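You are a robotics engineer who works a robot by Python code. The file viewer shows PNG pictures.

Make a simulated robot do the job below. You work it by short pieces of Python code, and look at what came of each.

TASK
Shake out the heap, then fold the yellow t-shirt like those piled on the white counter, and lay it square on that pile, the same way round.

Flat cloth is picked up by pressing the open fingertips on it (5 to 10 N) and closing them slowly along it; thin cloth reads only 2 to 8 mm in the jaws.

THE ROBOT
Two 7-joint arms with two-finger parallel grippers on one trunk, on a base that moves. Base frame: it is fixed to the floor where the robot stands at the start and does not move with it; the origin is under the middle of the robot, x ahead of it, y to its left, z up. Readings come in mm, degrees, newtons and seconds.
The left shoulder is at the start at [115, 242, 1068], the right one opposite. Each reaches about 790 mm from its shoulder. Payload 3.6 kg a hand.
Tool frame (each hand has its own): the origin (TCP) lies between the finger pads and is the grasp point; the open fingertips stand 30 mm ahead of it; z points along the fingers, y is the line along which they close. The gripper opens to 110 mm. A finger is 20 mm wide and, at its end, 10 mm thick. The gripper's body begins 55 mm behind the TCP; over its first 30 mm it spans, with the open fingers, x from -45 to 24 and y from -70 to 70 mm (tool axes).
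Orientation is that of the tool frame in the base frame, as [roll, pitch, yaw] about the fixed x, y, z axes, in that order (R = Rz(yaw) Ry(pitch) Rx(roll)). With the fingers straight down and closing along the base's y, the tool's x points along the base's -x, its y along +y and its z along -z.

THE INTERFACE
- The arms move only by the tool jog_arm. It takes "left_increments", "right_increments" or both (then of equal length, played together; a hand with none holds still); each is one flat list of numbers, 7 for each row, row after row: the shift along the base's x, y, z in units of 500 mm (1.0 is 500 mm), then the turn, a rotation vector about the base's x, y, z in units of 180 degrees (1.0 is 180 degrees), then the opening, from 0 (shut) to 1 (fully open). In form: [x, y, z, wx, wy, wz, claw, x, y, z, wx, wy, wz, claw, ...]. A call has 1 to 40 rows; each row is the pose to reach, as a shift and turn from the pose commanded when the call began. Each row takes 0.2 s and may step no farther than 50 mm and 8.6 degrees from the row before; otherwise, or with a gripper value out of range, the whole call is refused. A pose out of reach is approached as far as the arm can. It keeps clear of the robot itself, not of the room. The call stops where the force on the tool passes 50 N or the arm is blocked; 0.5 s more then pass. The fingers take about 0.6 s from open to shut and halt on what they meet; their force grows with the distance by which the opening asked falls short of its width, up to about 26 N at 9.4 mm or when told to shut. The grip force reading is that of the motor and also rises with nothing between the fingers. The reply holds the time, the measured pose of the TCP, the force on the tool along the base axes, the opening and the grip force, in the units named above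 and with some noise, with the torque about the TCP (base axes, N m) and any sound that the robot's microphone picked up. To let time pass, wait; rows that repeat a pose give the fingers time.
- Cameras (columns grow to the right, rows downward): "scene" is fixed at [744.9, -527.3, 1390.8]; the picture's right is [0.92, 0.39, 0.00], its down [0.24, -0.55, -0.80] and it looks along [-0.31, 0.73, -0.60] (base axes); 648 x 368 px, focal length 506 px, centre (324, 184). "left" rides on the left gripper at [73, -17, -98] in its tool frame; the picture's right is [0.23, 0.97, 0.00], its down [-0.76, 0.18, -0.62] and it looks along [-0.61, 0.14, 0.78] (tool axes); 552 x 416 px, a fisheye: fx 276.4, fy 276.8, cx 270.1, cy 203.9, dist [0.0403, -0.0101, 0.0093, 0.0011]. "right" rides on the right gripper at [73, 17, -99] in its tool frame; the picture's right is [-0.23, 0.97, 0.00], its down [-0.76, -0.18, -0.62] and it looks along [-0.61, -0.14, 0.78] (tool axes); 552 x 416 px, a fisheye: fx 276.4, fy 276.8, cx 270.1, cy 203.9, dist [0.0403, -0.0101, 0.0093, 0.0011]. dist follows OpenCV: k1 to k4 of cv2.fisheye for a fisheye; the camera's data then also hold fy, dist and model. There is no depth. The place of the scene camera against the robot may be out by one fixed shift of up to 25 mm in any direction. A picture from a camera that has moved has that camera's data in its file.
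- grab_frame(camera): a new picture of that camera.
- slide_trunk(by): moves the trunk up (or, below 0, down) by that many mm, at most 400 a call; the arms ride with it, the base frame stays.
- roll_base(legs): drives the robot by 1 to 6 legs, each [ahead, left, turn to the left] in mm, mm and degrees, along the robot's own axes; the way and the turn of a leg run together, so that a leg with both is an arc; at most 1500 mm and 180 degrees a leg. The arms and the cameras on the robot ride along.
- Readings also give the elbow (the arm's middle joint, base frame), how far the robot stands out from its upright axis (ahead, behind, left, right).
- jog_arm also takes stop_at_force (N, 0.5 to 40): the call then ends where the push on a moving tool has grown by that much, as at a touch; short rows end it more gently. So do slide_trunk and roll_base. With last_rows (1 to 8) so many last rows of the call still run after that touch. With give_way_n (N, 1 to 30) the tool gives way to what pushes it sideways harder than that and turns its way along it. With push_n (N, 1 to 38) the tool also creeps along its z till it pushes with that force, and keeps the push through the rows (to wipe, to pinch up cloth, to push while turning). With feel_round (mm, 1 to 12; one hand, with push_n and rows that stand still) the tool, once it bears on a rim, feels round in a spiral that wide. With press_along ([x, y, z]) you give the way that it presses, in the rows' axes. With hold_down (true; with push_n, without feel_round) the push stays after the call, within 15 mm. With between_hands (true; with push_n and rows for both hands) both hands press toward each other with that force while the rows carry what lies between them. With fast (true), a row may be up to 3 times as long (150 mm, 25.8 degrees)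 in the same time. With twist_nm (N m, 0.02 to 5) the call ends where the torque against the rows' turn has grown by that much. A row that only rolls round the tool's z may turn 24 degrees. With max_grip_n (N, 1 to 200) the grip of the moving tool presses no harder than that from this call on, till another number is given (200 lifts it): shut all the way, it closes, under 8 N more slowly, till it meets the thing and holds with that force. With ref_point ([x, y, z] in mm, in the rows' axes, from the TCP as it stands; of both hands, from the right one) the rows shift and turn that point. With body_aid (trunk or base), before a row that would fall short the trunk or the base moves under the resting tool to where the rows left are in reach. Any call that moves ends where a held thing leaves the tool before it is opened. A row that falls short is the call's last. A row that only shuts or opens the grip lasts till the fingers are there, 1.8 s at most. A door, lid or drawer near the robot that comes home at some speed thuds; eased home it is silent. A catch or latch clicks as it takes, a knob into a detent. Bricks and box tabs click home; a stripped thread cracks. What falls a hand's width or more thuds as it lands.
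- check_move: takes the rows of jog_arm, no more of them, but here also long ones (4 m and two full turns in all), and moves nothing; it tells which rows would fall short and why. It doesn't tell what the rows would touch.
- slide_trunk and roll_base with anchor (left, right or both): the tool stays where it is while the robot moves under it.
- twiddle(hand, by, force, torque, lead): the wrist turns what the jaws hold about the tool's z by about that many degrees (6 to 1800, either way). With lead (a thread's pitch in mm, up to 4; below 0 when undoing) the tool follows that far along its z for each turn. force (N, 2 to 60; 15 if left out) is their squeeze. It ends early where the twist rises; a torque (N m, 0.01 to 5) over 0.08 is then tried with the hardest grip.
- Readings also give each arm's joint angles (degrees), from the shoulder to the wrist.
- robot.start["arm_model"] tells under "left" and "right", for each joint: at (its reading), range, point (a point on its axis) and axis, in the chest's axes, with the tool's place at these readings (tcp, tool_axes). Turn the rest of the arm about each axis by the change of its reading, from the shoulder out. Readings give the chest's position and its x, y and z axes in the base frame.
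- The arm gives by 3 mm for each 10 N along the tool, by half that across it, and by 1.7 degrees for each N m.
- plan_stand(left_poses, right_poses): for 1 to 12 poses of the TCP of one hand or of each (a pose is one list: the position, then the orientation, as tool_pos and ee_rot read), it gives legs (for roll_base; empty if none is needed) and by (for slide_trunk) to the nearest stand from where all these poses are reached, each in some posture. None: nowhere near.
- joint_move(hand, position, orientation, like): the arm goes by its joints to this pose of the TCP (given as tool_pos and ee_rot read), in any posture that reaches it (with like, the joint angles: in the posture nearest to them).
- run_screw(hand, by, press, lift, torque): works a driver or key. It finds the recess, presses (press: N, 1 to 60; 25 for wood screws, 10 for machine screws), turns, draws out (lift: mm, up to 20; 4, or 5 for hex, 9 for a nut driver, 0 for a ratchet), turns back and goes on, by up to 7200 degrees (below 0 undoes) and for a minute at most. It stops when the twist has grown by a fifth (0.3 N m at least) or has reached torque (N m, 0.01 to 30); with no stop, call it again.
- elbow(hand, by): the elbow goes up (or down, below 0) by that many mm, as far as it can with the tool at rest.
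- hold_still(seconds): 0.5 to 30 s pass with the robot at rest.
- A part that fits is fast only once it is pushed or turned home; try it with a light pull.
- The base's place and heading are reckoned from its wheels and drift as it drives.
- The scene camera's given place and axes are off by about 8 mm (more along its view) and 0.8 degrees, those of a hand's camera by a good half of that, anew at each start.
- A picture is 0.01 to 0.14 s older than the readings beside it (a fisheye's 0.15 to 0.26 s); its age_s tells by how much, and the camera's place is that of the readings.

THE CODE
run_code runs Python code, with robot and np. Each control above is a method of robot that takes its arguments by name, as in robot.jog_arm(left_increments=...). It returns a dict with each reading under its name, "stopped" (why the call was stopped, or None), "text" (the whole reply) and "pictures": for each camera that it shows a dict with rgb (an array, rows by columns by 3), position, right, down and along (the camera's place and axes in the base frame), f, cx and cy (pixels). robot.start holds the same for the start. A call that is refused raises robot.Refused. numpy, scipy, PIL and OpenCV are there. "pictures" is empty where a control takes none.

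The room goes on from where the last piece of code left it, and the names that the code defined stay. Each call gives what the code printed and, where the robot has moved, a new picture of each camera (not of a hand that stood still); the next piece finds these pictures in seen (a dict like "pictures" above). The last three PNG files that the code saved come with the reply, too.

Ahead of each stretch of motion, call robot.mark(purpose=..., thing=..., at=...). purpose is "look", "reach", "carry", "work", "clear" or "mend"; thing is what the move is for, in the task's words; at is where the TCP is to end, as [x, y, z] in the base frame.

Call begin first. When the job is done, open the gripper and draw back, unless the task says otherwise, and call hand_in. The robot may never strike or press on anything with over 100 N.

Request:
begin()

```text
The code runs in /workdir/runs/start0.
time: 0.0
left_tool_pos: [391.5, 125.9, 1073.1]
left_ee_rot: [-179.9, 0.5, -180.0]
left_ft_force: [0.0, 0.0, 0.0]
left_ft_torque: [0.0, 0.0, 0.0]
left_grip_width: 110.0
left_grasp_force: 0.1
left_joint angles: [145.2, 37.1, -94.7, 119.0, 162.9, -112.0, 117.7]
left_elbow: [322.0, 407.0, 1236.9]
right_tool_pos: [372.1, -169.3, 1093.8]
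right_ee_rot: [-179.7, -0.1, -179.4]
right_ft_force: [0.0, 0.0, 0.0]
right_ft_torque: [0.0, 0.0, 0.0]
right_grip_width: 110.0
right_grasp_force: 0.0
right_joint angles: [136.9, 44.6, -79.9, 121.9, -100.6, 131.0, -144.2]
right_elbow: [320.1, -440.1, 1199.0]
trunk travel left (down, up): [-187.0, 576.0]
robot x, y, heading: [3.1, 0.1, 0.0]
stands out: [450.0, 270.0, 470.0, 510.0]
chest position: [96.6, -0.2, 1073.3]
chest axes: [[0.9635, 0.0, -0.2678], [0.0, 1.0, 0.0], [0.2678, 0.0, 0.9635]]
at 0 s; pictures: scene, right, left
```

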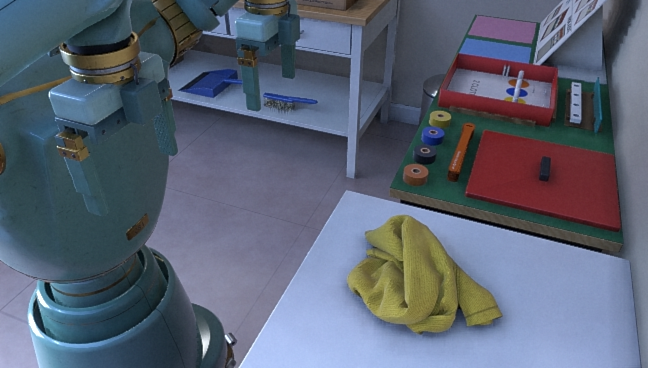

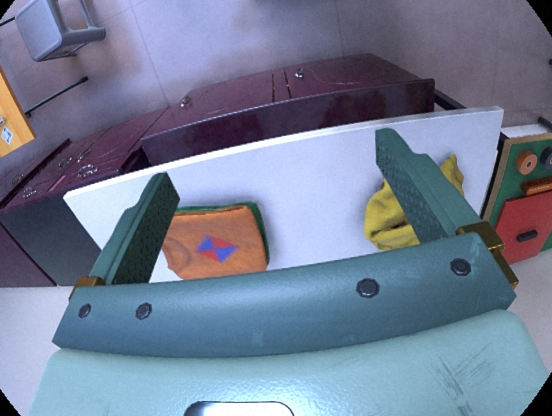

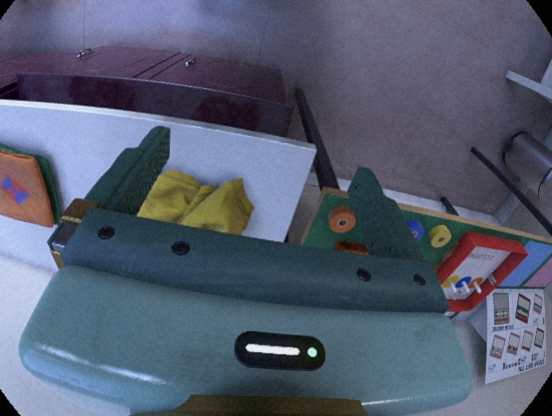

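```python
import numpy as np, cv2, json
from PIL import Image
S=robot.start
print(S.keys())
for k,v in S['pictures'].items():
    print(k,{a:b for a,b in v.items() if a!='rgb'})
print(S['arm_model'])
def up(img,s=2):
    return cv2.resize(img,None,fx=s,fy=s,interpolation=cv2.INTER_CUBIC)
for k,v in S['pictures'].items():
    Image.fromarray(up(v['rgb'],2.5)).save(f'st_{k}.png')
```

```text
dict_keys(['stopped', 'text', 'time', 'left_tool_pos', 'left_ee_rot', 'left_ft_force', 'left_ft_torque', 'left_grip_width', 'left_grasp_force', 'left_joint angles', 'left_elbow', 'right_tool_pos', 'right_ee_rot', 'right_ft_force', 'right_ft_torque', 'right_grip_width', 'right_grasp_force', 'right_joint angles', 'right_elbow', 'trunk travel left (down, up)', 'robot x, y, heading', 'stands out', 'chest position', 'chest axes', 'pictures', 'arm_model'])
scene {'position': array([ 744.9, -527.3, 1390.8]), 'right': array([0.9197, 0.3927, 0.    ]), 'down': array([ 0.2368, -0.5545, -0.7978]), 'along': array([-0.3133,  0.7337, -0.6029]), 'f': 505.5, 'cx': 324.0, 'cy': 184.0, 'age_s': 0.105}
right {'position': array([ 298.8, -153.3, 1193.3]), 'right': array([ 0.2189,  0.9757, -0.0035]), 'down': array([ 0.7643, -0.1692,  0.6222]), 'along': array([ 0.6065, -0.1389, -0.7829]), 'f': 276.4, 'cx': 270.1, 'cy': 203.9, 'fy': 276.8, 'dist': array([ 0.0403, -0.0101,  0.0093,  0.0011]), 'model': 'fisheye', 'age_s': 0.151}
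left {'position': array([ 317.1,  109.3, 1170.8]), 'right': array([-0.2262,  0.9741, -0.0015]), 'down': array([0.7567, 0.1767, 0.6295]), 'along': array([ 0.6134,  0.1412, -0.7771]), 'f': 276.4, 'cx': 270.1, 'cy': 203.9, 'fy': 276.8, 'dist': array([ 0.0403, -0.0101,  0.0093,  0.0011]), 'model': 'fisheye', 'age_s': 0.219}
{'left': {'at': [145.18, 37.07, -94.74, 119.01, 162.94, -111.95, 117.74], 'range': [[-66.0, 170.0], [-23.0, 147.0], [-147.0, 147.0], [2.0, 144.0], [-164.0, 164.0], [-164.0, 164.0], [-172.0, 172.0]], 'point': [[19.3, 173.7, 0.1], [19.3, 241.7, 0.1], [61.9, 298.2, 61.5], [173.3, 406.6, 217.6], [203.5, 319.7, 247.3], [230.6, 126.3, 261.5], [245.8, 126.2, 208.6]], 'axis': [[0.0, -1.0, 0.0], [-0.8213, 0.0, 0.5705], [-0.4552, -0.6028, -0.6553], [0.79, 0.066, -0.6095], [-0.1384, 0.9877, -0.0724], [-0.8749, 0.4035, 0.2678], [-0.277, 0.0011, 0.9609]], 'slides': [False, False, False, False, False, False, False], 'tcp': [283.2, 126.1, 78.9], 'tool_axes': [[-0.9609, -0.0003, -0.277], [0.0, 1.0, -0.0012], [0.277, -0.0011, -0.9609]]}, 'right': {'at': [136.95, 44.56, -79.9, 121.91, -100.6, 130.96, -144.18], 'range': [[-66.0, 170.0], [-23.0, 147.0], [-147.0, 147.0], [2.0, 144.0], [-164.0, 164.0], [-164.0, 164.0], [-172.0, 172.0]], 'point': [[19.3, -173.7, 0.1], [19.3, -241.7, 0.1], [64.8, -307.4, 48.9], [180.9, -440.2, 180.9], [201.4, -357.7, 226.9], [208.2, -168.4, 276.9], [222.9, -168.7, 223.9]], 'axis': [[0.0, -1.0, 0.0], [0.7311, 0.0, -0.6822], [0.4861, -0.7017, 0.5209], [-0.8038, -0.1249, 0.5817], [0.0343, 0.9663, 0.255], [-0.3603, 0.6947, -0.6226], [0.2673, -0.0049, -0.9636]], 'slides': [False, False, False, False, False, False, False], 'tcp': [258.9, -169.4, 93.8], 'tool_axes': [[-0.9636, -0.0097, -0.2672], [-0.008, 0.9999, -0.0074], [0.2673, -0.0049, -0.9636]]}}
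at 0 s; pictures: st_scene.png, st_right.png, st_left.png
```

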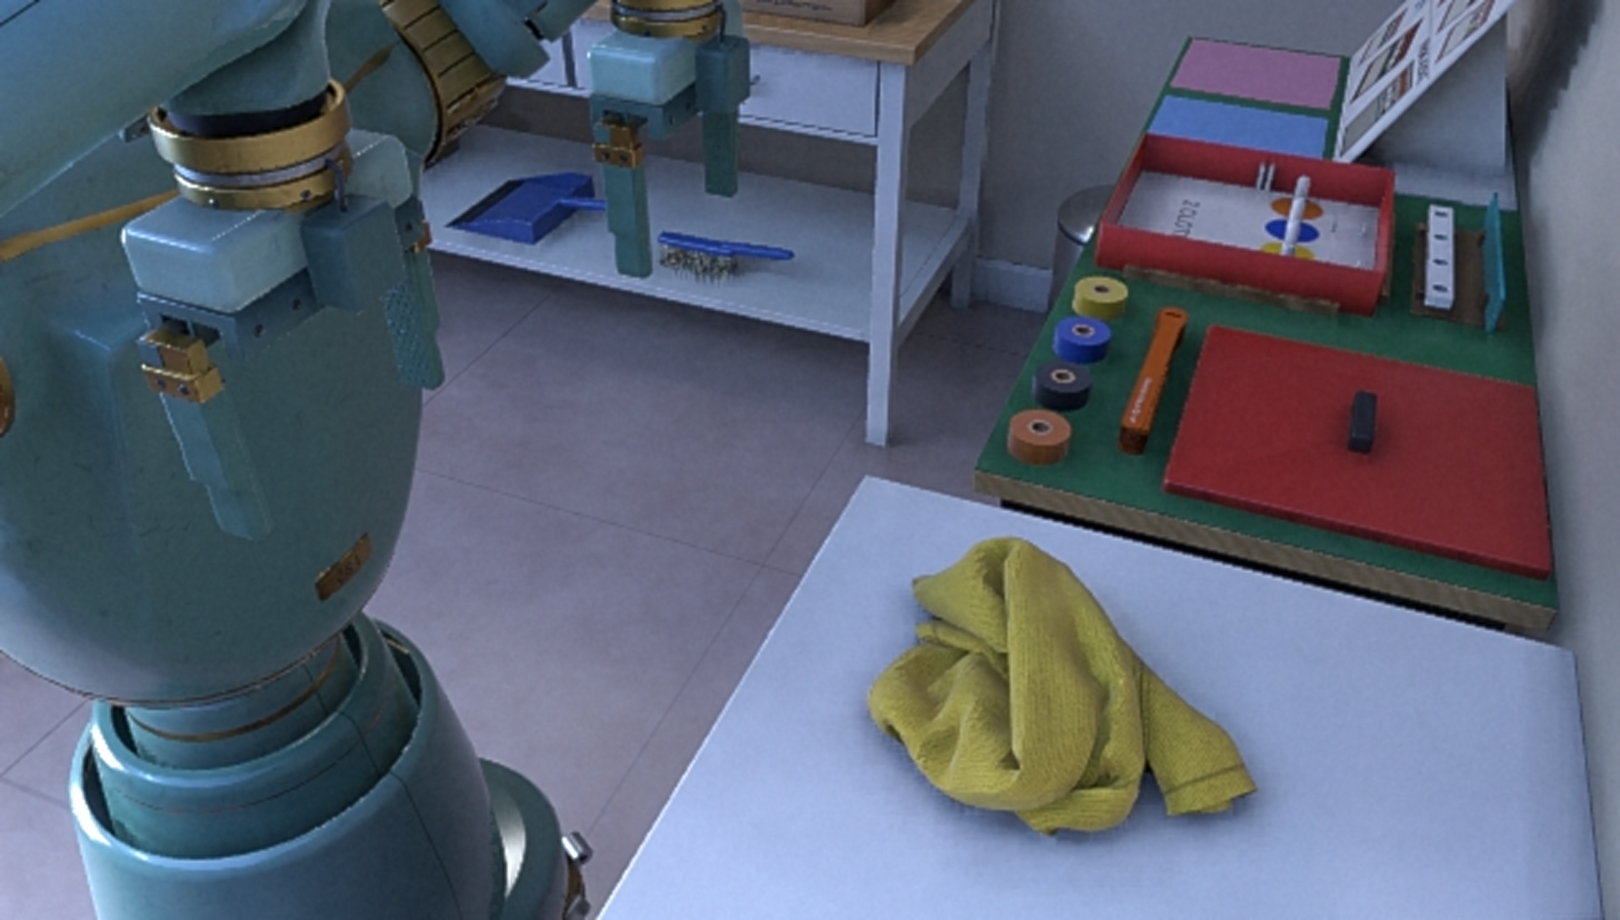

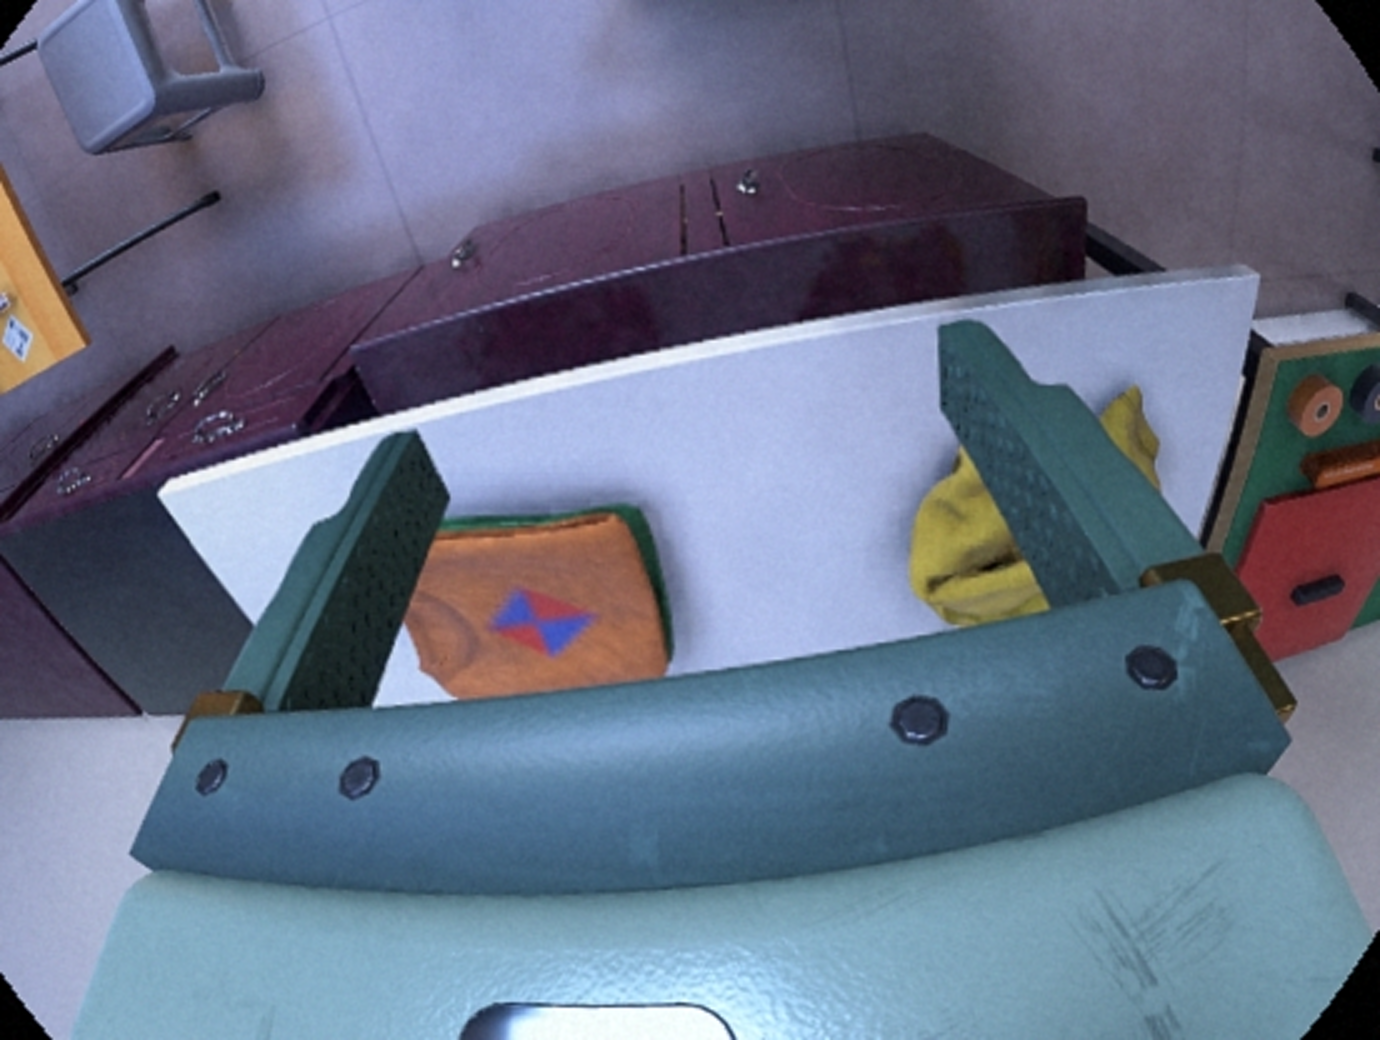

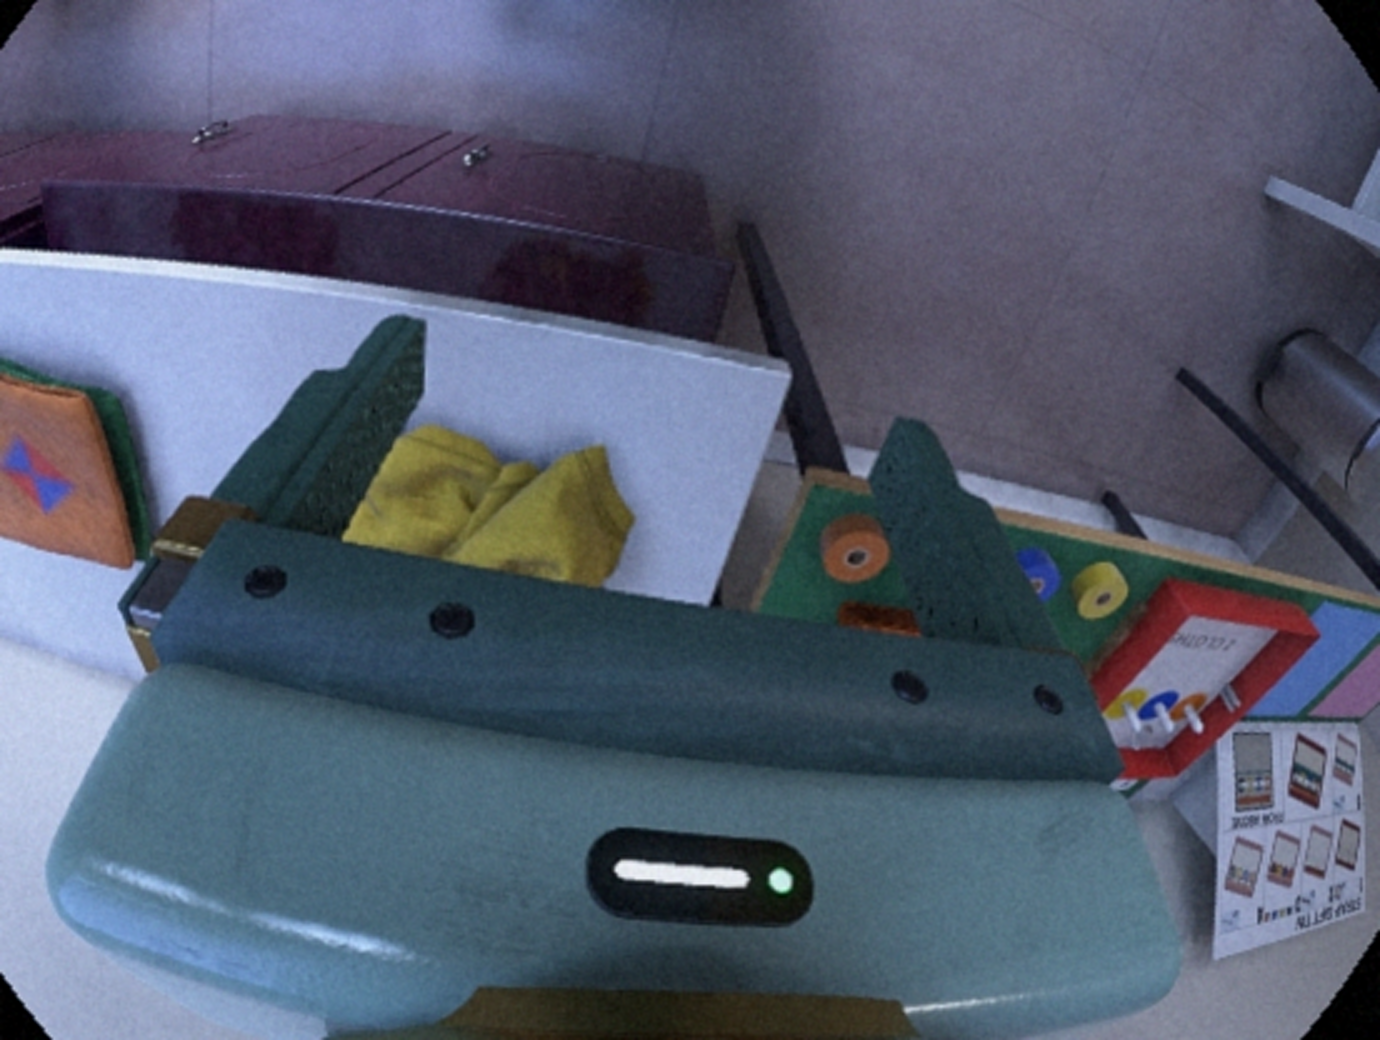

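```python
from scipy.spatial.transform import Rotation as Rot
def camR(c): return np.array([c['right'],c['down'],c['along']]).T
def ray(c,u,v):
    if c.get('model')=='fisheye':
        x=(u-c['cx'])/c['f']; y=(v-c['cy'])/c['fy']; td=np.hypot(x,y); th=td; k=c['dist']
        for _ in range(20):
            t2=th*th; f=th*(1+k[0]*t2+k[1]*t2**2+k[2]*t2**3+k[3]*t2**4)-td
            th-=f/(1+3*k[0]*t2+5*k[1]*t2**2+7*k[2]*t2**3+9*k[3]*t2**4)
        d=np.array([np.sin(th)*x/max(td,1e-9),np.sin(th)*y/max(td,1e-9),np.cos(th)])
    else:
        d=np.array([(u-c['cx'])/c['f'],(v-c['cy'])/c['f'],1.])
    d=camR(c)@d
    return d/np.linalg.norm(d)
def proj(c,P):
    P=np.asarray(P,float); q=(P-c['position'])@camR(c)
    if c.get('model')=='fisheye':
        r=np.hypot(q[...,0],q[...,1]); th=np.arctan2(r,q[...,2]); k=c['dist']; t2=th*th
        td=th*(1+k[0]*t2+k[1]*t2**2+k[2]*t2**3+k[3]*t2**4); s=td/np.maximum(r,1e-9)
        return np.stack([c['cx']+c['f']*q[...,0]*s,c['cy']+c['fy']*q[...,1]*s],-1)
    z=np.where(q[...,2]>1,q[...,2],1e-3)
    return np.stack([c['cx']+c['f']*q[...,0]/z,c['cy']+c['f']*q[...,1]/z],-1)
def hit(c,u,v,z):
    d=ray(c,u,v); return c['position']+d*(z-c['position'][2])/d[2]
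def tri(obs):
    A=np.zeros((3,3));b=np.zeros(3)
    for c,u,v in obs:
        d=ray(c,u,v);M=np.eye(3)-np.outer(d,d);A+=M;b+=M@c['position']
    p=np.linalg.solve(A,b)
    return p.round(1),[round(float(np.linalg.norm(np.cross(p-c['position'],ray(c,u,v)))),1) for c,u,v in obs]
P0=S['pictures']
print('corner',tri([(P0['scene'],866/2.5,477/2.5),(P0['right'],1258/2.5,274/2.5),(P0['left'],791/2.5,373/2.5)]))
print('corner',tri([(P0['right'],1258/2.5,274/2.5),(P0['left'],791/2.5,373/2.5)]))
print('spool',tri([(P0['scene'],1040/2.5,428/2.5),(P0['right'],1322/2.5,411/2.5),(P0['left'],856/2.5,557/2.5)]))
print('logo',tri([(P0['right'],540/2.5,622/2.5),(P0['left'],30/2.5,475/2.5)]))
print('shirt tip',tri([(P0['scene'],914/2.5,580/2.5),(P0['right'],1136/2.5,386/2.5),(P0['left'],603/2.5,446/2.5)]))
def ortho(c,z,x0,x1,y0,y1,s=1.0,grid=100):
    # picture: up = +x, left = +y
    xs=np.arange(x1,x0,-1/s); ys=np.arange(y1,y0,-1/s)
    X,Y=np.meshgrid(xs,ys,indexing='ij')
    uv=proj(c,np.stack([X,Y,np.full_like(X,z)],-1)).astype(np.float32)
    im=cv2.remap(c['rgb'],uv[...,0],uv[...,1],cv2.INTER_CUBIC)
    if grid:
        ov=im.copy()
        for x in range(int(np.ceil(x0/grid))*grid,int(x1)+1,grid):
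            r=int(round((x1-x)*s)); cv2.line(ov,(0,r),(im.shape[1],r),(255,255,255),1)
        for y in range(int(np.ceil(y0/grid))*grid,int(y1)+1,grid):
            q=int(round((y1-y)*s)); cv2.line(ov,(q,0),(q,im.shape[0]),(255,255,255),1)
        im=cv2.addWeighted(ov,.35,im,.65,0)
        for x in range(int(np.ceil(x0/grid))*grid,int(x1)+1,grid):
            r=int(round((x1-x)*s)); cv2.putText(im,str(x),(2,r-2),0,.4,(255,0,0),1)
        for y in range(int(np.ceil(y0/grid))*grid,int(y1)+1,grid):
            q=int(round((y1-y)*s)); cv2.putText(im,str(y),(q+2,12),0,.4,(255,0,0),1)
    return im
def save(im,n): Image.fromarray(im).save(n+'.png')
```

```text
corner (array([484.1, 217.9, 795.8]), [16.3, 10.6, 8.0])
corner (array([480.9, 216.5, 813.5]), [2.7, 2.7])
spool (array([596.1, 300.6, 821.8]), [16.5, 10.6, 7.6])
logo (array([ 662.1, -343.4,  836.9]), [1.2, 1.2])
shirt tip (array([560.2, 116.1, 799.7]), [16.4, 10.3, 7.9])
at 0 s; pictures: none, as the robot has not moved
```

```python
def toolR(rpy): return Rot.from_euler('xyz',rpy,degrees=True).as_matrix()
sc=P0['scene']
im=up(sc['rgb'],4).copy()
for h in ['left','right']:
    R=toolR(S[h+'_ee_rot']);p=np.array(S[h+'_tool_pos'])
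    for sy in(-1,1):
        for dx in(-10,10):
            for dy in (55,65):
                uv=proj(sc,p+R@np.array([dx,sy*dy,30]))
                cv2.circle(im,(int((uv[0]+.5)*4),int((uv[1]+.5)*4)),3,(255,0,0),-1)
save(im[:1000,:1400],'a')
o1=ortho(P0['right'],812,400,1000,-900,400,1.0);o2=ortho(P0['left'],812,400,1000,-900,400,1.0)
save(np.vstack([o1,o2]),'b')
save(ortho(sc,812,400,1000,-300,400,1.5),'c')
```

```text
at 0 s; pictures: a.png, b.png, c.png
```

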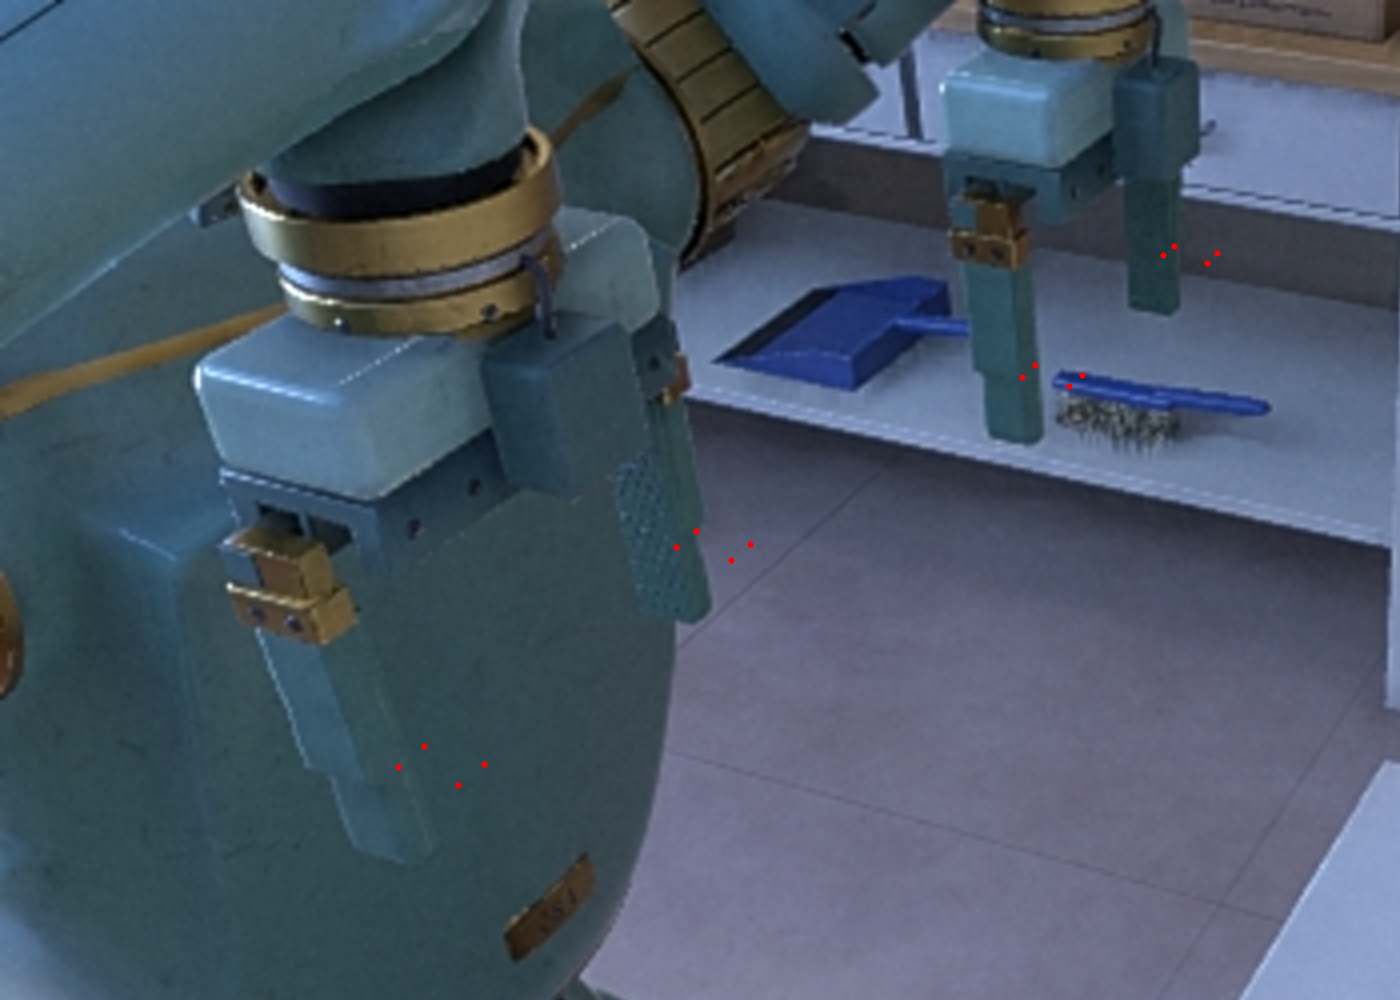

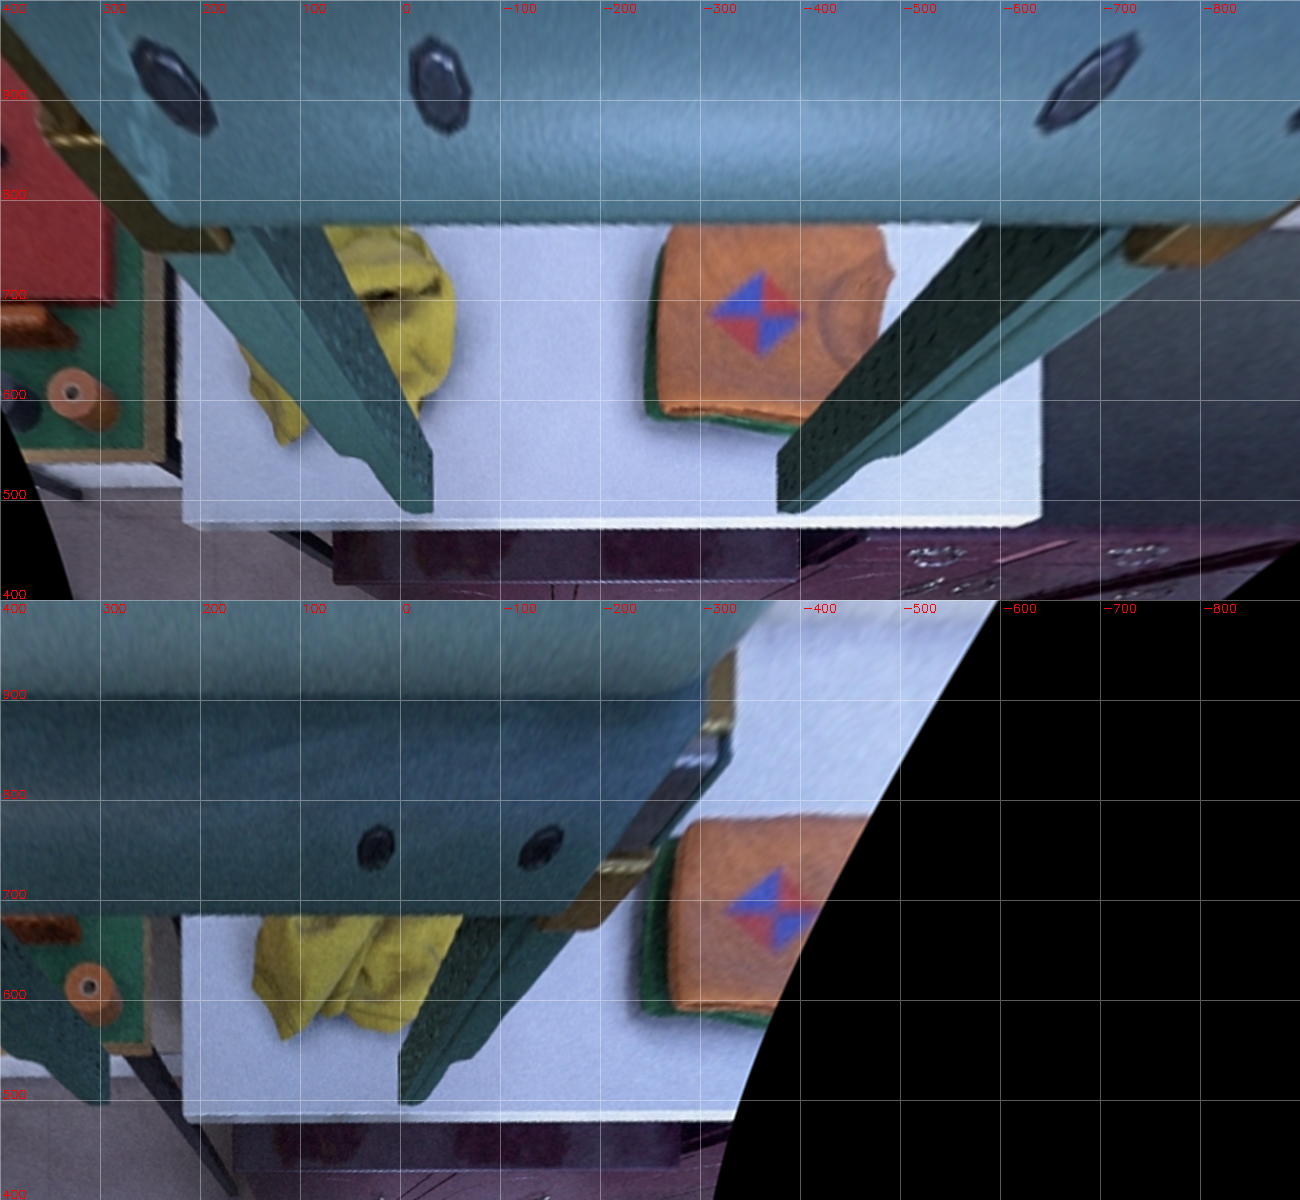

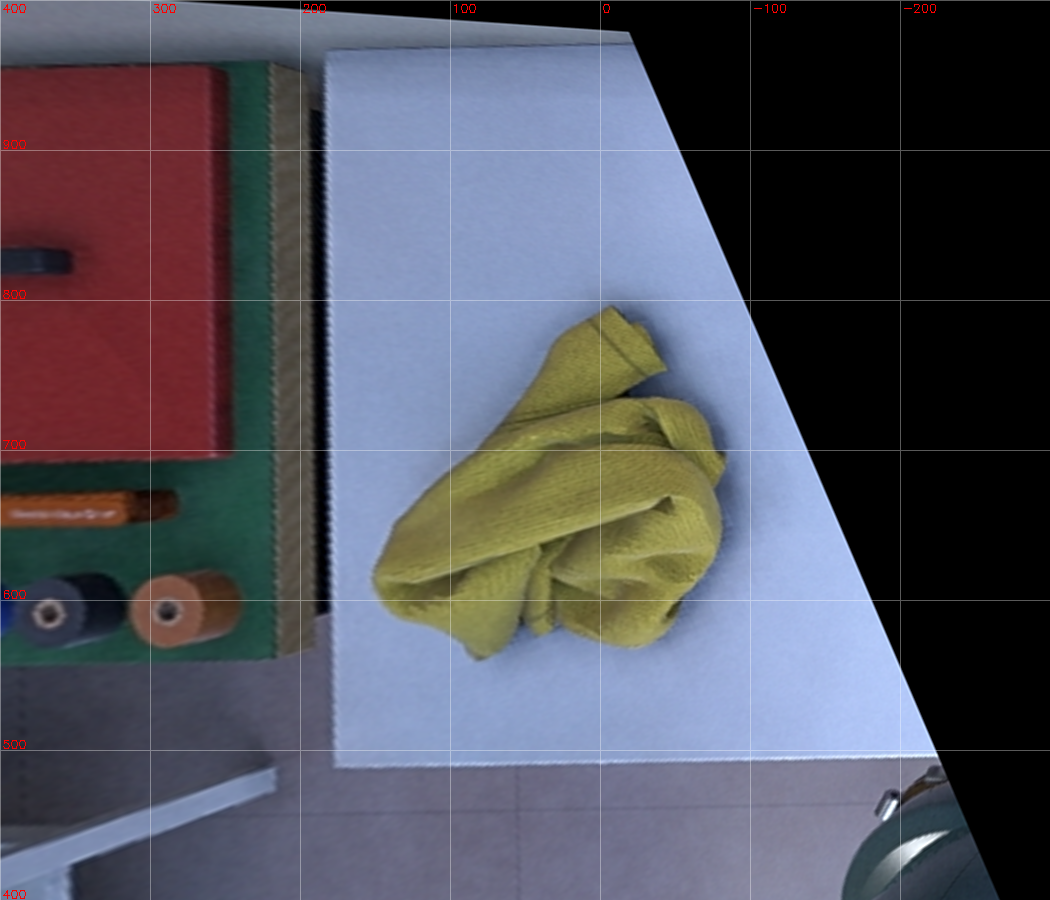

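```python
def grab(cam,n=4):
    fs=[robot.grab_frame(camera=cam)['pictures'][cam] for _ in range(n)]
    c=dict(fs[-1]); c['rgb']=np.clip(np.mean([f['rgb'].astype(float) for f in fs],0)+.5,0,255).astype(np.uint8)
    return c
A0={k:grab(k,6) for k in ['scene','left','right']}
def crop(c,u0,v0,u1,v1,s,gain=1.0,ticks=20):
    im=cv2.resize(c['rgb'][v0:v1,u0:u1],None,fx=s,fy=s,interpolation=cv2.INTER_LANCZOS4)
    im=np.clip(im.astype(float)*gain,0,255).astype(np.uint8)
    if ticks:
        for u in range(int(np.ceil(u0/ticks))*ticks,u1,ticks):
            q=int((u-u0+.5)*s); cv2.line(im,(q,0),(q,8),(255,0,0),1); cv2.putText(im,str(u),(q-12,20),0,.4,(255,0,0),1)
        for v in range(int(np.ceil(v0/ticks))*ticks,v1,ticks):
            q=int((v-v0+.5)*s); cv2.line(im,(0,q),(8,q),(255,0,0),1); cv2.putText(im,str(v),(10,q+4),0,.4,(255,0,0),1)
    return im
save(crop(A0['scene'],335,200,515,345,7,1.4),'a')
save(crop(A0['left'],125,155,270,245,8,1.5),'b')
save(crop(A0['right'],140,140,480,290,4,1.2),'c')
```

```text
at 0 s; pictures: a.png, b.png, c.png
```

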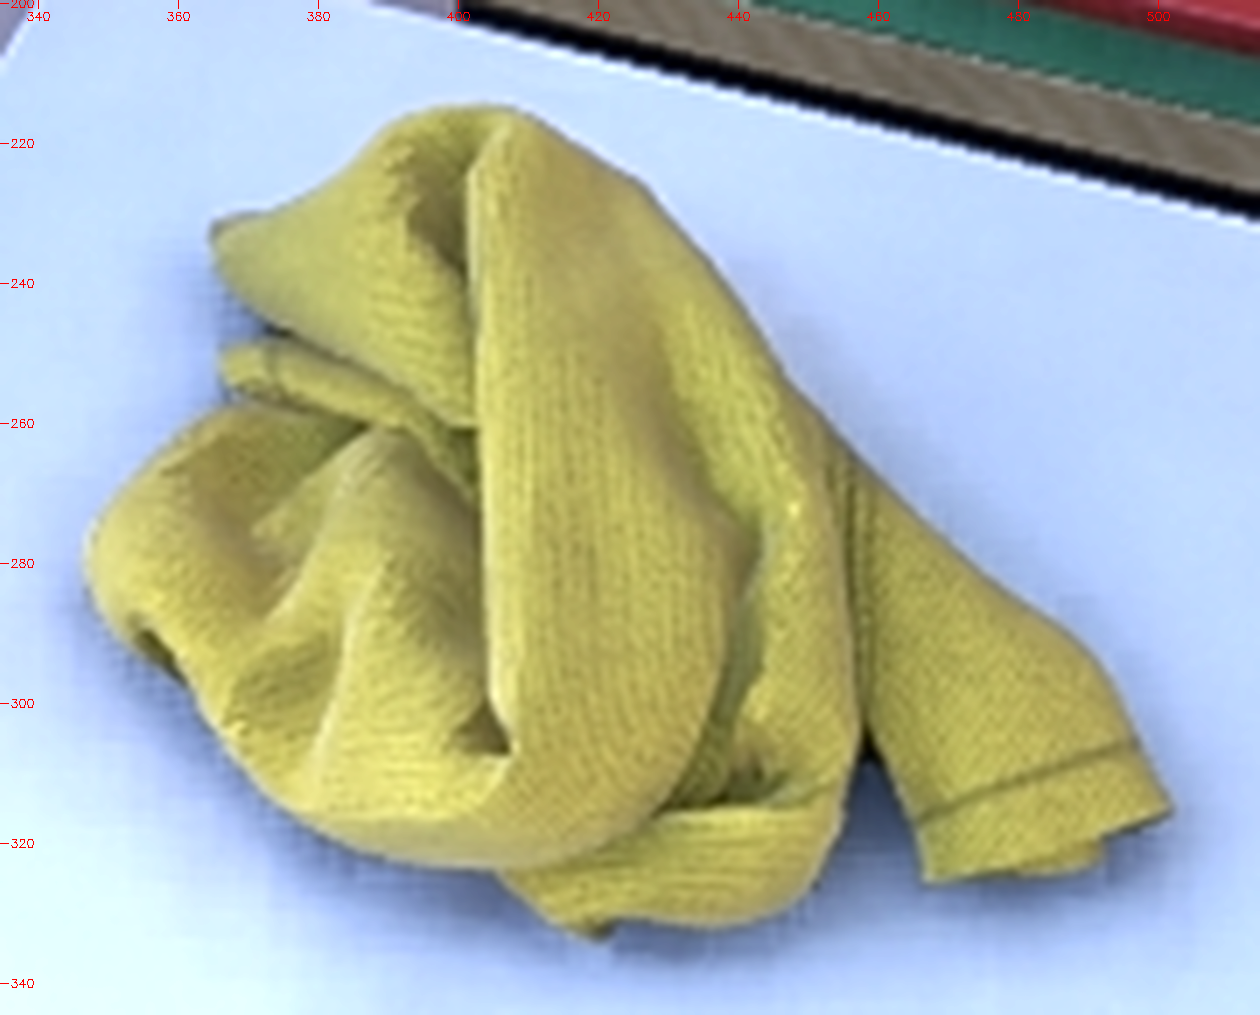

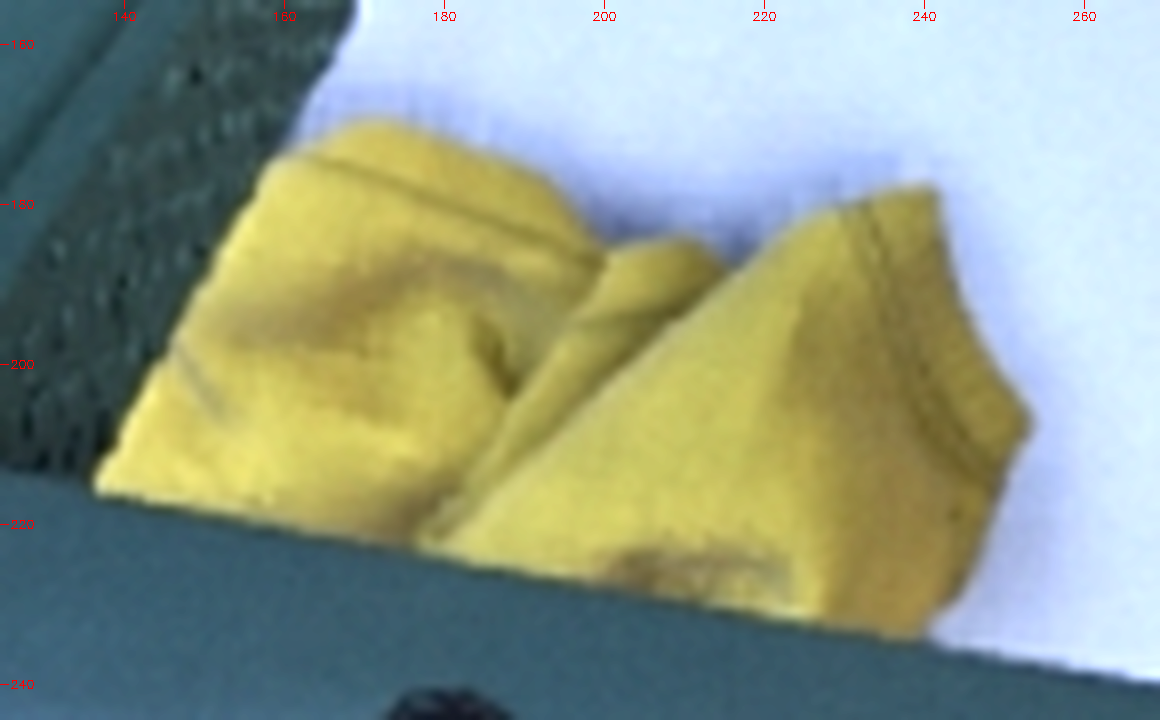

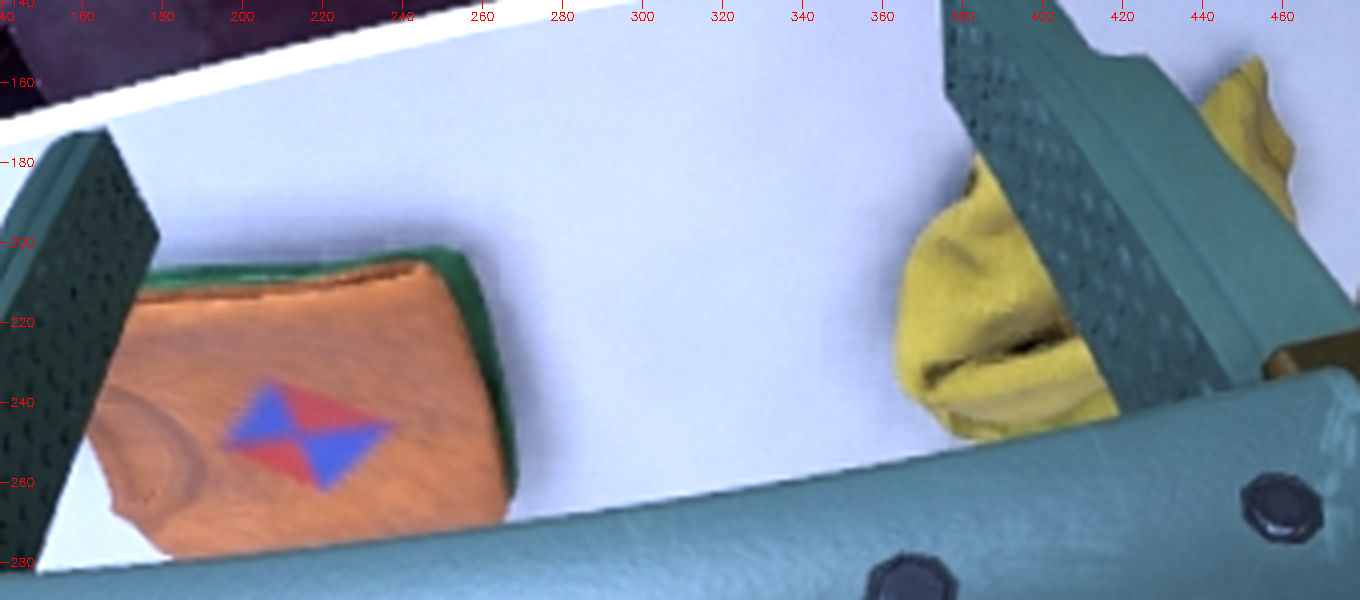

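```python
from scipy.optimize import least_squares
def tp(h,l,s=S): return np.array(s[h+'_tool_pos'])+toolR(s[h+'_ee_rot'])@np.array(l,float)
cor=[]
for h,l,uv in [('right',[0,-65,30],(381,858)),('right',[0,55,30],(667,615)),('left',[0,-65,30],(1010,441)),('left',[0,55,30],(1150,311))]:
    cor.append((tp(h,l),np.array(uv)/4-.5,0.7))
f=lambda u,v:(u/2.5-.3,v/2.5-.3)
pc,_=tri([(P0['right'],*f(1258,274)),(P0['left'],*f(791,373))])
ps,_=tri([(P0['right'],*f(1322,411)),(P0['left'],*f(856,557))])
pt,_=tri([(P0['right'],453,153.5),(P0['left'],241,178)])
print(pc,ps,pt)
cor+= [(pc,np.array(f(866,477)),1.5),(ps,np.array(f(1040,428)),2),(pt,np.array([364.5,233]),2)]
def adj(c,p):
    c=dict(c); Rm=Rot.from_rotvec(np.radians(p[3:6])).as_matrix()
    c['position']=c['position']+p[:3]
    for k in('right','down','along'): c[k]=Rm@c[k]
    return c
def res(p):
    c=adj(sc,p); r=[(proj(c,P)-uv)/s for P,uv,s in cor]
    a=hit(c,*f(866,477),812); b=hit(c,*f(597,919),812); d=hit(c,*f(1572,651),812)
    return np.concatenate(r+[p[:3]/18,p[3:]/0.6,[(a[0]-b[0]+1)/2,(a[1]-d[1])/3]])
o=least_squares(res,np.zeros(6)); SCP=o.x; print(SCP.round(2),res(SCP).round(1))
def fixs(c): return adj(c,SCP)
scn=fixs(A0['scene'])
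for n,uv in dict(corner=f(866,477),front=f(597,919),back=f(1572,651),back2=f(1601,919),sl1=(467,325),sl2=(502,315),sl3=(490,293),arm=(458,303),sh=(455,263),col=(364.5,233)).items(): print(n,hit(scn,*uv,812).round(0),hit(scn,*uv,825).round(0))
save(ortho(scn,815,460,1000,-250,300,2,50),'a')
```

```text
[480.6 216.  813.2] [587.  294.3 840.2] [557.5 118.4 810.9]
[-3.95 13.38  2.75  0.76  0.35 -0.8 ] [-0.3 -0.6 -0.8  2.   1.3 -1.   1.8  0.1 -1.9 -0.7 -3.2 -1.3  0.3 -0.5
 -0.2  0.7  0.2  1.3  0.6 -1.3 -1.1  0.8]
corner [486. 216. 812.] [492. 200. 825.]
front [ 490. -196.  812.] [ 495. -203.  825.]
back [973. 214. 812.] [968. 198. 825.]
back2 [973.   3. 812.] [968.  -9. 825.]
sl1 [753. -15. 812.] [753. -26. 825.]
sl2 [797.  22. 812.] [796.  10. 825.]
sl3 [775.  58. 812.] [775.  45. 825.]
arm [734.  20. 812.] [735.   8. 825.]
sh [715. 101. 812.] [716.  87. 825.]
col [558. 114. 812.] [562. 100. 825.]
at 0 s; pictures: a.png
```

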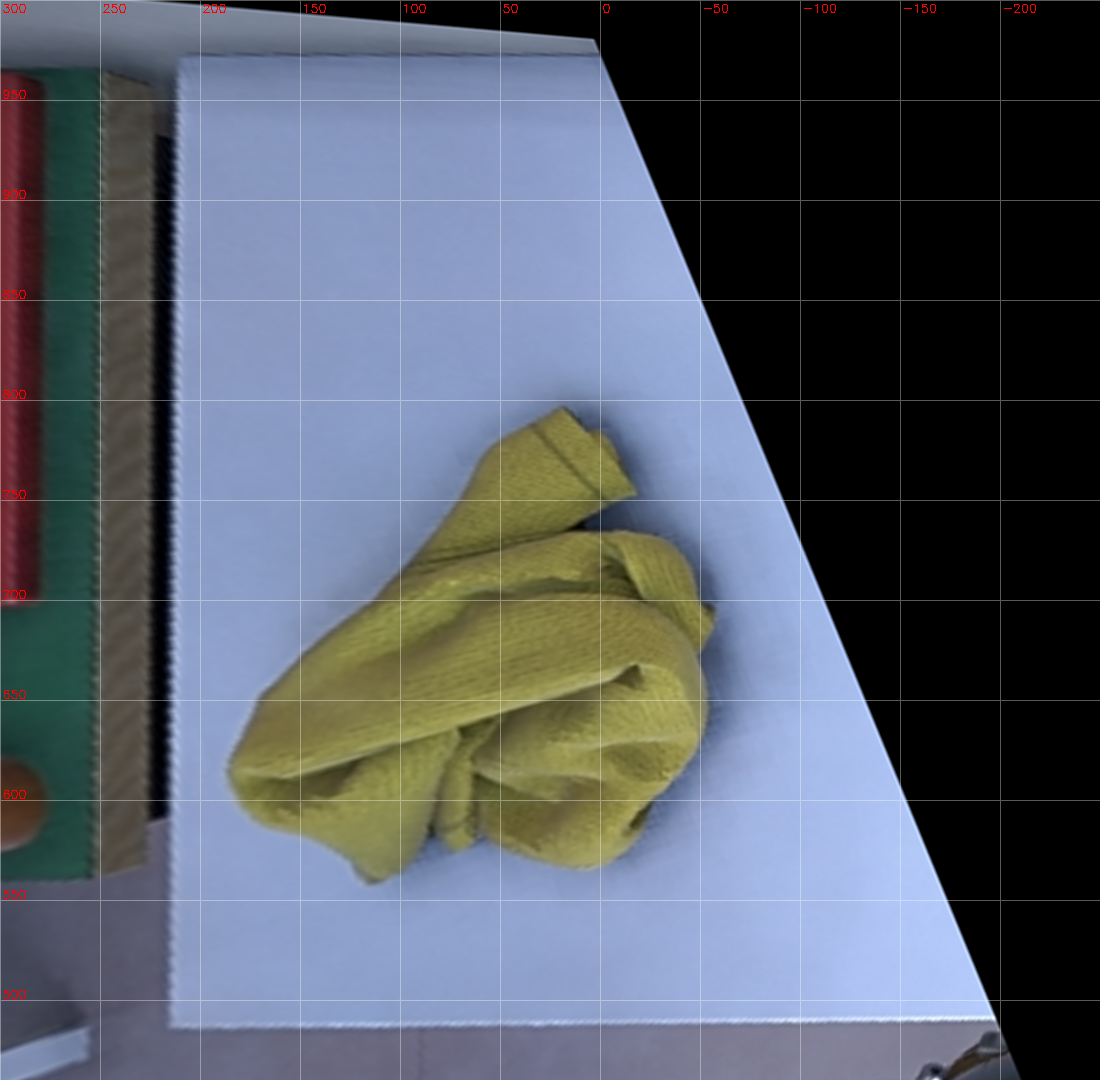

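```python
ST=dict(S)
def Rz(a): return Rot.from_euler('z',a,degrees=True).as_matrix()
def Rax(ax,a): ax=np.array(ax,float); return Rot.from_rotvec(ax/np.linalg.norm(ax)*np.radians(a)).as_matrix()
D0=np.diag([-1.,1,-1])
def down(yaw=0,lean=0,lean_dir=0):
    # fingers down, turned by yaw; fingertips leaning 'lean' deg toward azimuth lean_dir
    ax=[np.sin(np.radians(lean_dir)),-np.cos(np.radians(lean_dir)),0]
    return Rax(ax,lean)@Rz(yaw)@D0
def rpy(R): return Rot.from_matrix(R).as_euler('xyz',degrees=True).tolist()
def pose(h): return np.array(ST[h+'_tool_pos'],float),toolR(ST[h+'_ee_rot'])
OPEN={'left':1.0,'right':1.0}
def fk(h,q,st=None,full=False):
    st=st or ST; m=S['arm_model'][h]; R=np.eye(3); t=np.zeros(3); pts=[]
    for i in range(7):
        p=np.array(m['point'][i]); pts.append(R@p+t); Ri=Rax(m['axis'][i],q[i]-m['at'][i])
        t=R@(p-Ri@p)+t; R=R@Ri
    C=np.array(st['chest axes']).T; c=np.array(st['chest position'])
    P=C@(R@np.array(m['tcp'])+t)+c; RR=C@R@np.array(m['tool_axes']).T
    return (P,RR,[C@p+c for p in pts]) if full else (P,RR)
for h in OPEN: 
    P,R,pts=fk(h,S[h+'_joint angles'],full=True); print(P.round(1),np.round(rpy(R),1),np.round(pts))
def chk(h,targets):
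    p0,R0=pose(h); rows=[]
    for p,R in targets:
        rows+=list((np.array(p)-p0)/500)+list(Rot.from_matrix(R@R0.T).as_rotvec()/np.pi)+[1.0]
    return robot.check_move(**{h+'_increments':[float(x) for x in rows]})['text']
for yaw in(-90,-38,0,52,90,142):
    print('R',yaw,chk('right',[([550,-30,1000],down(yaw/2)),([700,100,950],down(yaw)),([700,100,842],down(yaw))]))
    print('L',yaw,chk('left',[([550,130,1000],down(yaw/2)),([700,100,950],down(yaw)),([700,100,842],down(yaw))]))
```

```text
[ 390.8  126.1 1073.8] [-179.9    0.7  180. ] [[ 115.  174. 1068.]
 [ 115.  242. 1068.]
 [ 173.  298. 1116.]
 [ 322.  407. 1237.]
 [ 359.  320. 1257.]
 [ 389.  126. 1264.]
 [ 389.  126. 1209.]]
[ 371.2 -169.8 1094.2] [-1.797e+02 -1.000e-01 -1.795e+02] [[ 115. -174. 1068.]
 [ 115. -242. 1068.]
 [ 172. -308. 1103.]
 [ 319. -441. 1199.]
 [ 352. -358. 1238.]
 [ 372. -169. 1284.]
 [ 372. -169. 1229.]]
R -90 right hand would fall short: row 2, 3 (row 2: joint 2 at its end (1 is at the shoulder); short by 85.0 mm and 18.0 degrees; no clear posture reaches the last pose from here; it does with the base 100.0 mm ahead and 0.0 to the left and the trunk moved by -150.0; with body_aid the robot looks for a place from which the rows are in reach)
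L -90 every row is in reach
R -38 right hand would fall short: row 2, 3 (row 2: joint 2 at its end (1 is at the shoulder); short by 84.0 mm and 8.0 degrees; no clear posture reaches the last pose from here; it does with the base 100.0 mm ahead and 0.0 to the left and the trunk moved by -150.0; with body_aid the robot looks for a place from which the rows are in reach)
L -38 every row is in reach
R 0 right hand would fall short: row 2, 3 (row 2: joint 7 at its end (1 is at the shoulder); short by 96.0 mm and 0.0 degrees; no clear posture reaches the last pose from here; it does with the base 100.0 mm ahead and 0.0 to the left and the trunk moved by -150.0; with body_aid the robot looks for a place from which the rows are in reach)
L 0 every row is in reach
R 52 right hand would fall short: row 1, 2, 3 (row 1: joint 7 at its end (1 is at the shoulder); short by 9.0 mm and 1.0 degrees; no clear posture reaches the last pose from here; it does with the base 100.0 mm ahead and 0.0 to the left and the trunk moved by -150.0; with body_aid the robot looks for a place from which the rows are in reach)
L 52 every row is in reach
R 90 right hand would fall short: row 1, 2, 3 (row 1: joint 7 at its end (1 is at the shoulder); short by 82.0 mm and 15.0 degrees; no clear posture reaches the last pose from here; it does with the base 100.0 mm ahead and 0.0 to the left and the trunk moved by -150.0; with body_aid the robot looks for a place from which the rows are in reach)
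L 90 every row is in reach
R 142 right hand would fall short: row 1, 2, 3 (row 1: joint 7 at its end (1 is at the shoulder); short by 136.0 mm and 39.0 degrees; no clear posture reaches the last pose from here; it does with the base 100.0 mm ahead and 0.0 to the left and the trunk moved by -150.0; with body_aid the robot looks for a place from which the rows are in reach)
L 142 left hand would fall short: row 2, 3 (row 2: joint 5, 7 at its end (1 is at the shoulder); short by 70.0 mm and 32.0 degrees; another posture of the arm reaches the last pose; with body_aid the robot looks for a place from which the rows are in reach)
at 0 s; pictures: scene
```

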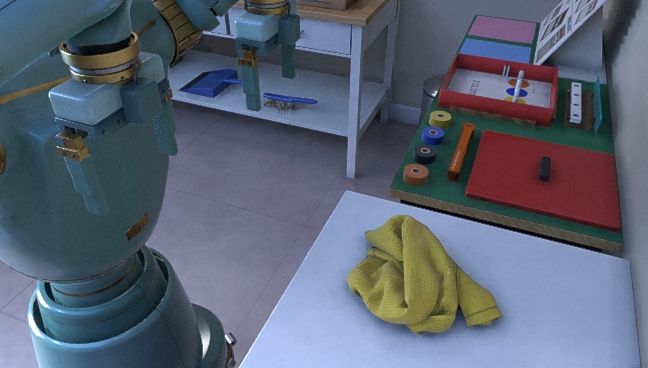

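```python
print('cab top corner L',tri([(P0['right'],*f(1086,199)),(P0['left'],*f(735,262))]))
print('cab top corner R',tri([(P0['right'],*f(352,349)),(P0['left'],*f(42,183))]))
print('cab foot L',tri([(P0['right'],*f(925,133)),(P0['left'],*f(700,172))]))
print('knob',tri([(P0['right'],*f(748,183)),(P0['left'],*f(477,156))]))
print('knob2',tri([(P0['right'],*f(463,255)),(P0['left'],*f(210,132))]))
print('floor pts',hit(P0['right'],*f(925,133),0),hit(P0['left'],*f(745,225),0),hit(P0['right'],*f(218,197),0),hit(P0['right'],*f(255,85),0), hit(P0['right'],*f(420,268),0))
print('wood table',hit(P0['right'],*f(90,342),750),hit(P0['right'],*f(0,170),750))
def PO(p,R): return [float(x) for x in list(p)+rpy(R)]
for L,Rr in [([PO([560,110,842],down(-40))],[PO([700,100,842],down(-38))]),
             ([PO([550,200,842],down(0))],[PO([790,200,842],down(0))]),
             ([PO([900,180,842],down(0))],[PO([900,-200,842],down(0))]),
             ([PO([900,110,842],down(90))],[PO([900,-130,842],down(-90))])]:
    r=robot.plan_stand(left_poses=L,right_poses=Rr); print(r['text'])
```

```text
cab top corner L (array([495.1, 204.2, 575.8]), [4.0, 4.0])
cab top corner R (array([ 513.3, -567.4,  540.4]), [5.4, 5.4])
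cab foot L (array([508.2, 190.4, 105.6]), [6.8, 6.8])
knob (array([ 509.5, -105.8,  272.9]), [7.9, 7.9])
knob2 (array([ 513.9, -510.6,  264.1]), [6.3, 6.3])
floor pts [520.93503252 223.36437734   0.        ] [606.23182867 295.15951394   0.        ] [  294.07569428 -1048.11626843     0.        ] [ 134.77367032 -877.60025263    0.        ] [ 566.3619719  -700.19104624    0.        ]
wood table [ 352.75457118 -683.78575111  750.        ] [ 184.00597467 -686.16628192  750.        ]
legs: [[150.0, 150.0, 0.0]]
by: 0.0
legs: [[225.0, 300.0, 0.0]]
by: 0.0
legs: [[225.0, 0.0, 0.0]]
by: 0.0
legs: None
by: None
at 0 s; pictures: scene
```

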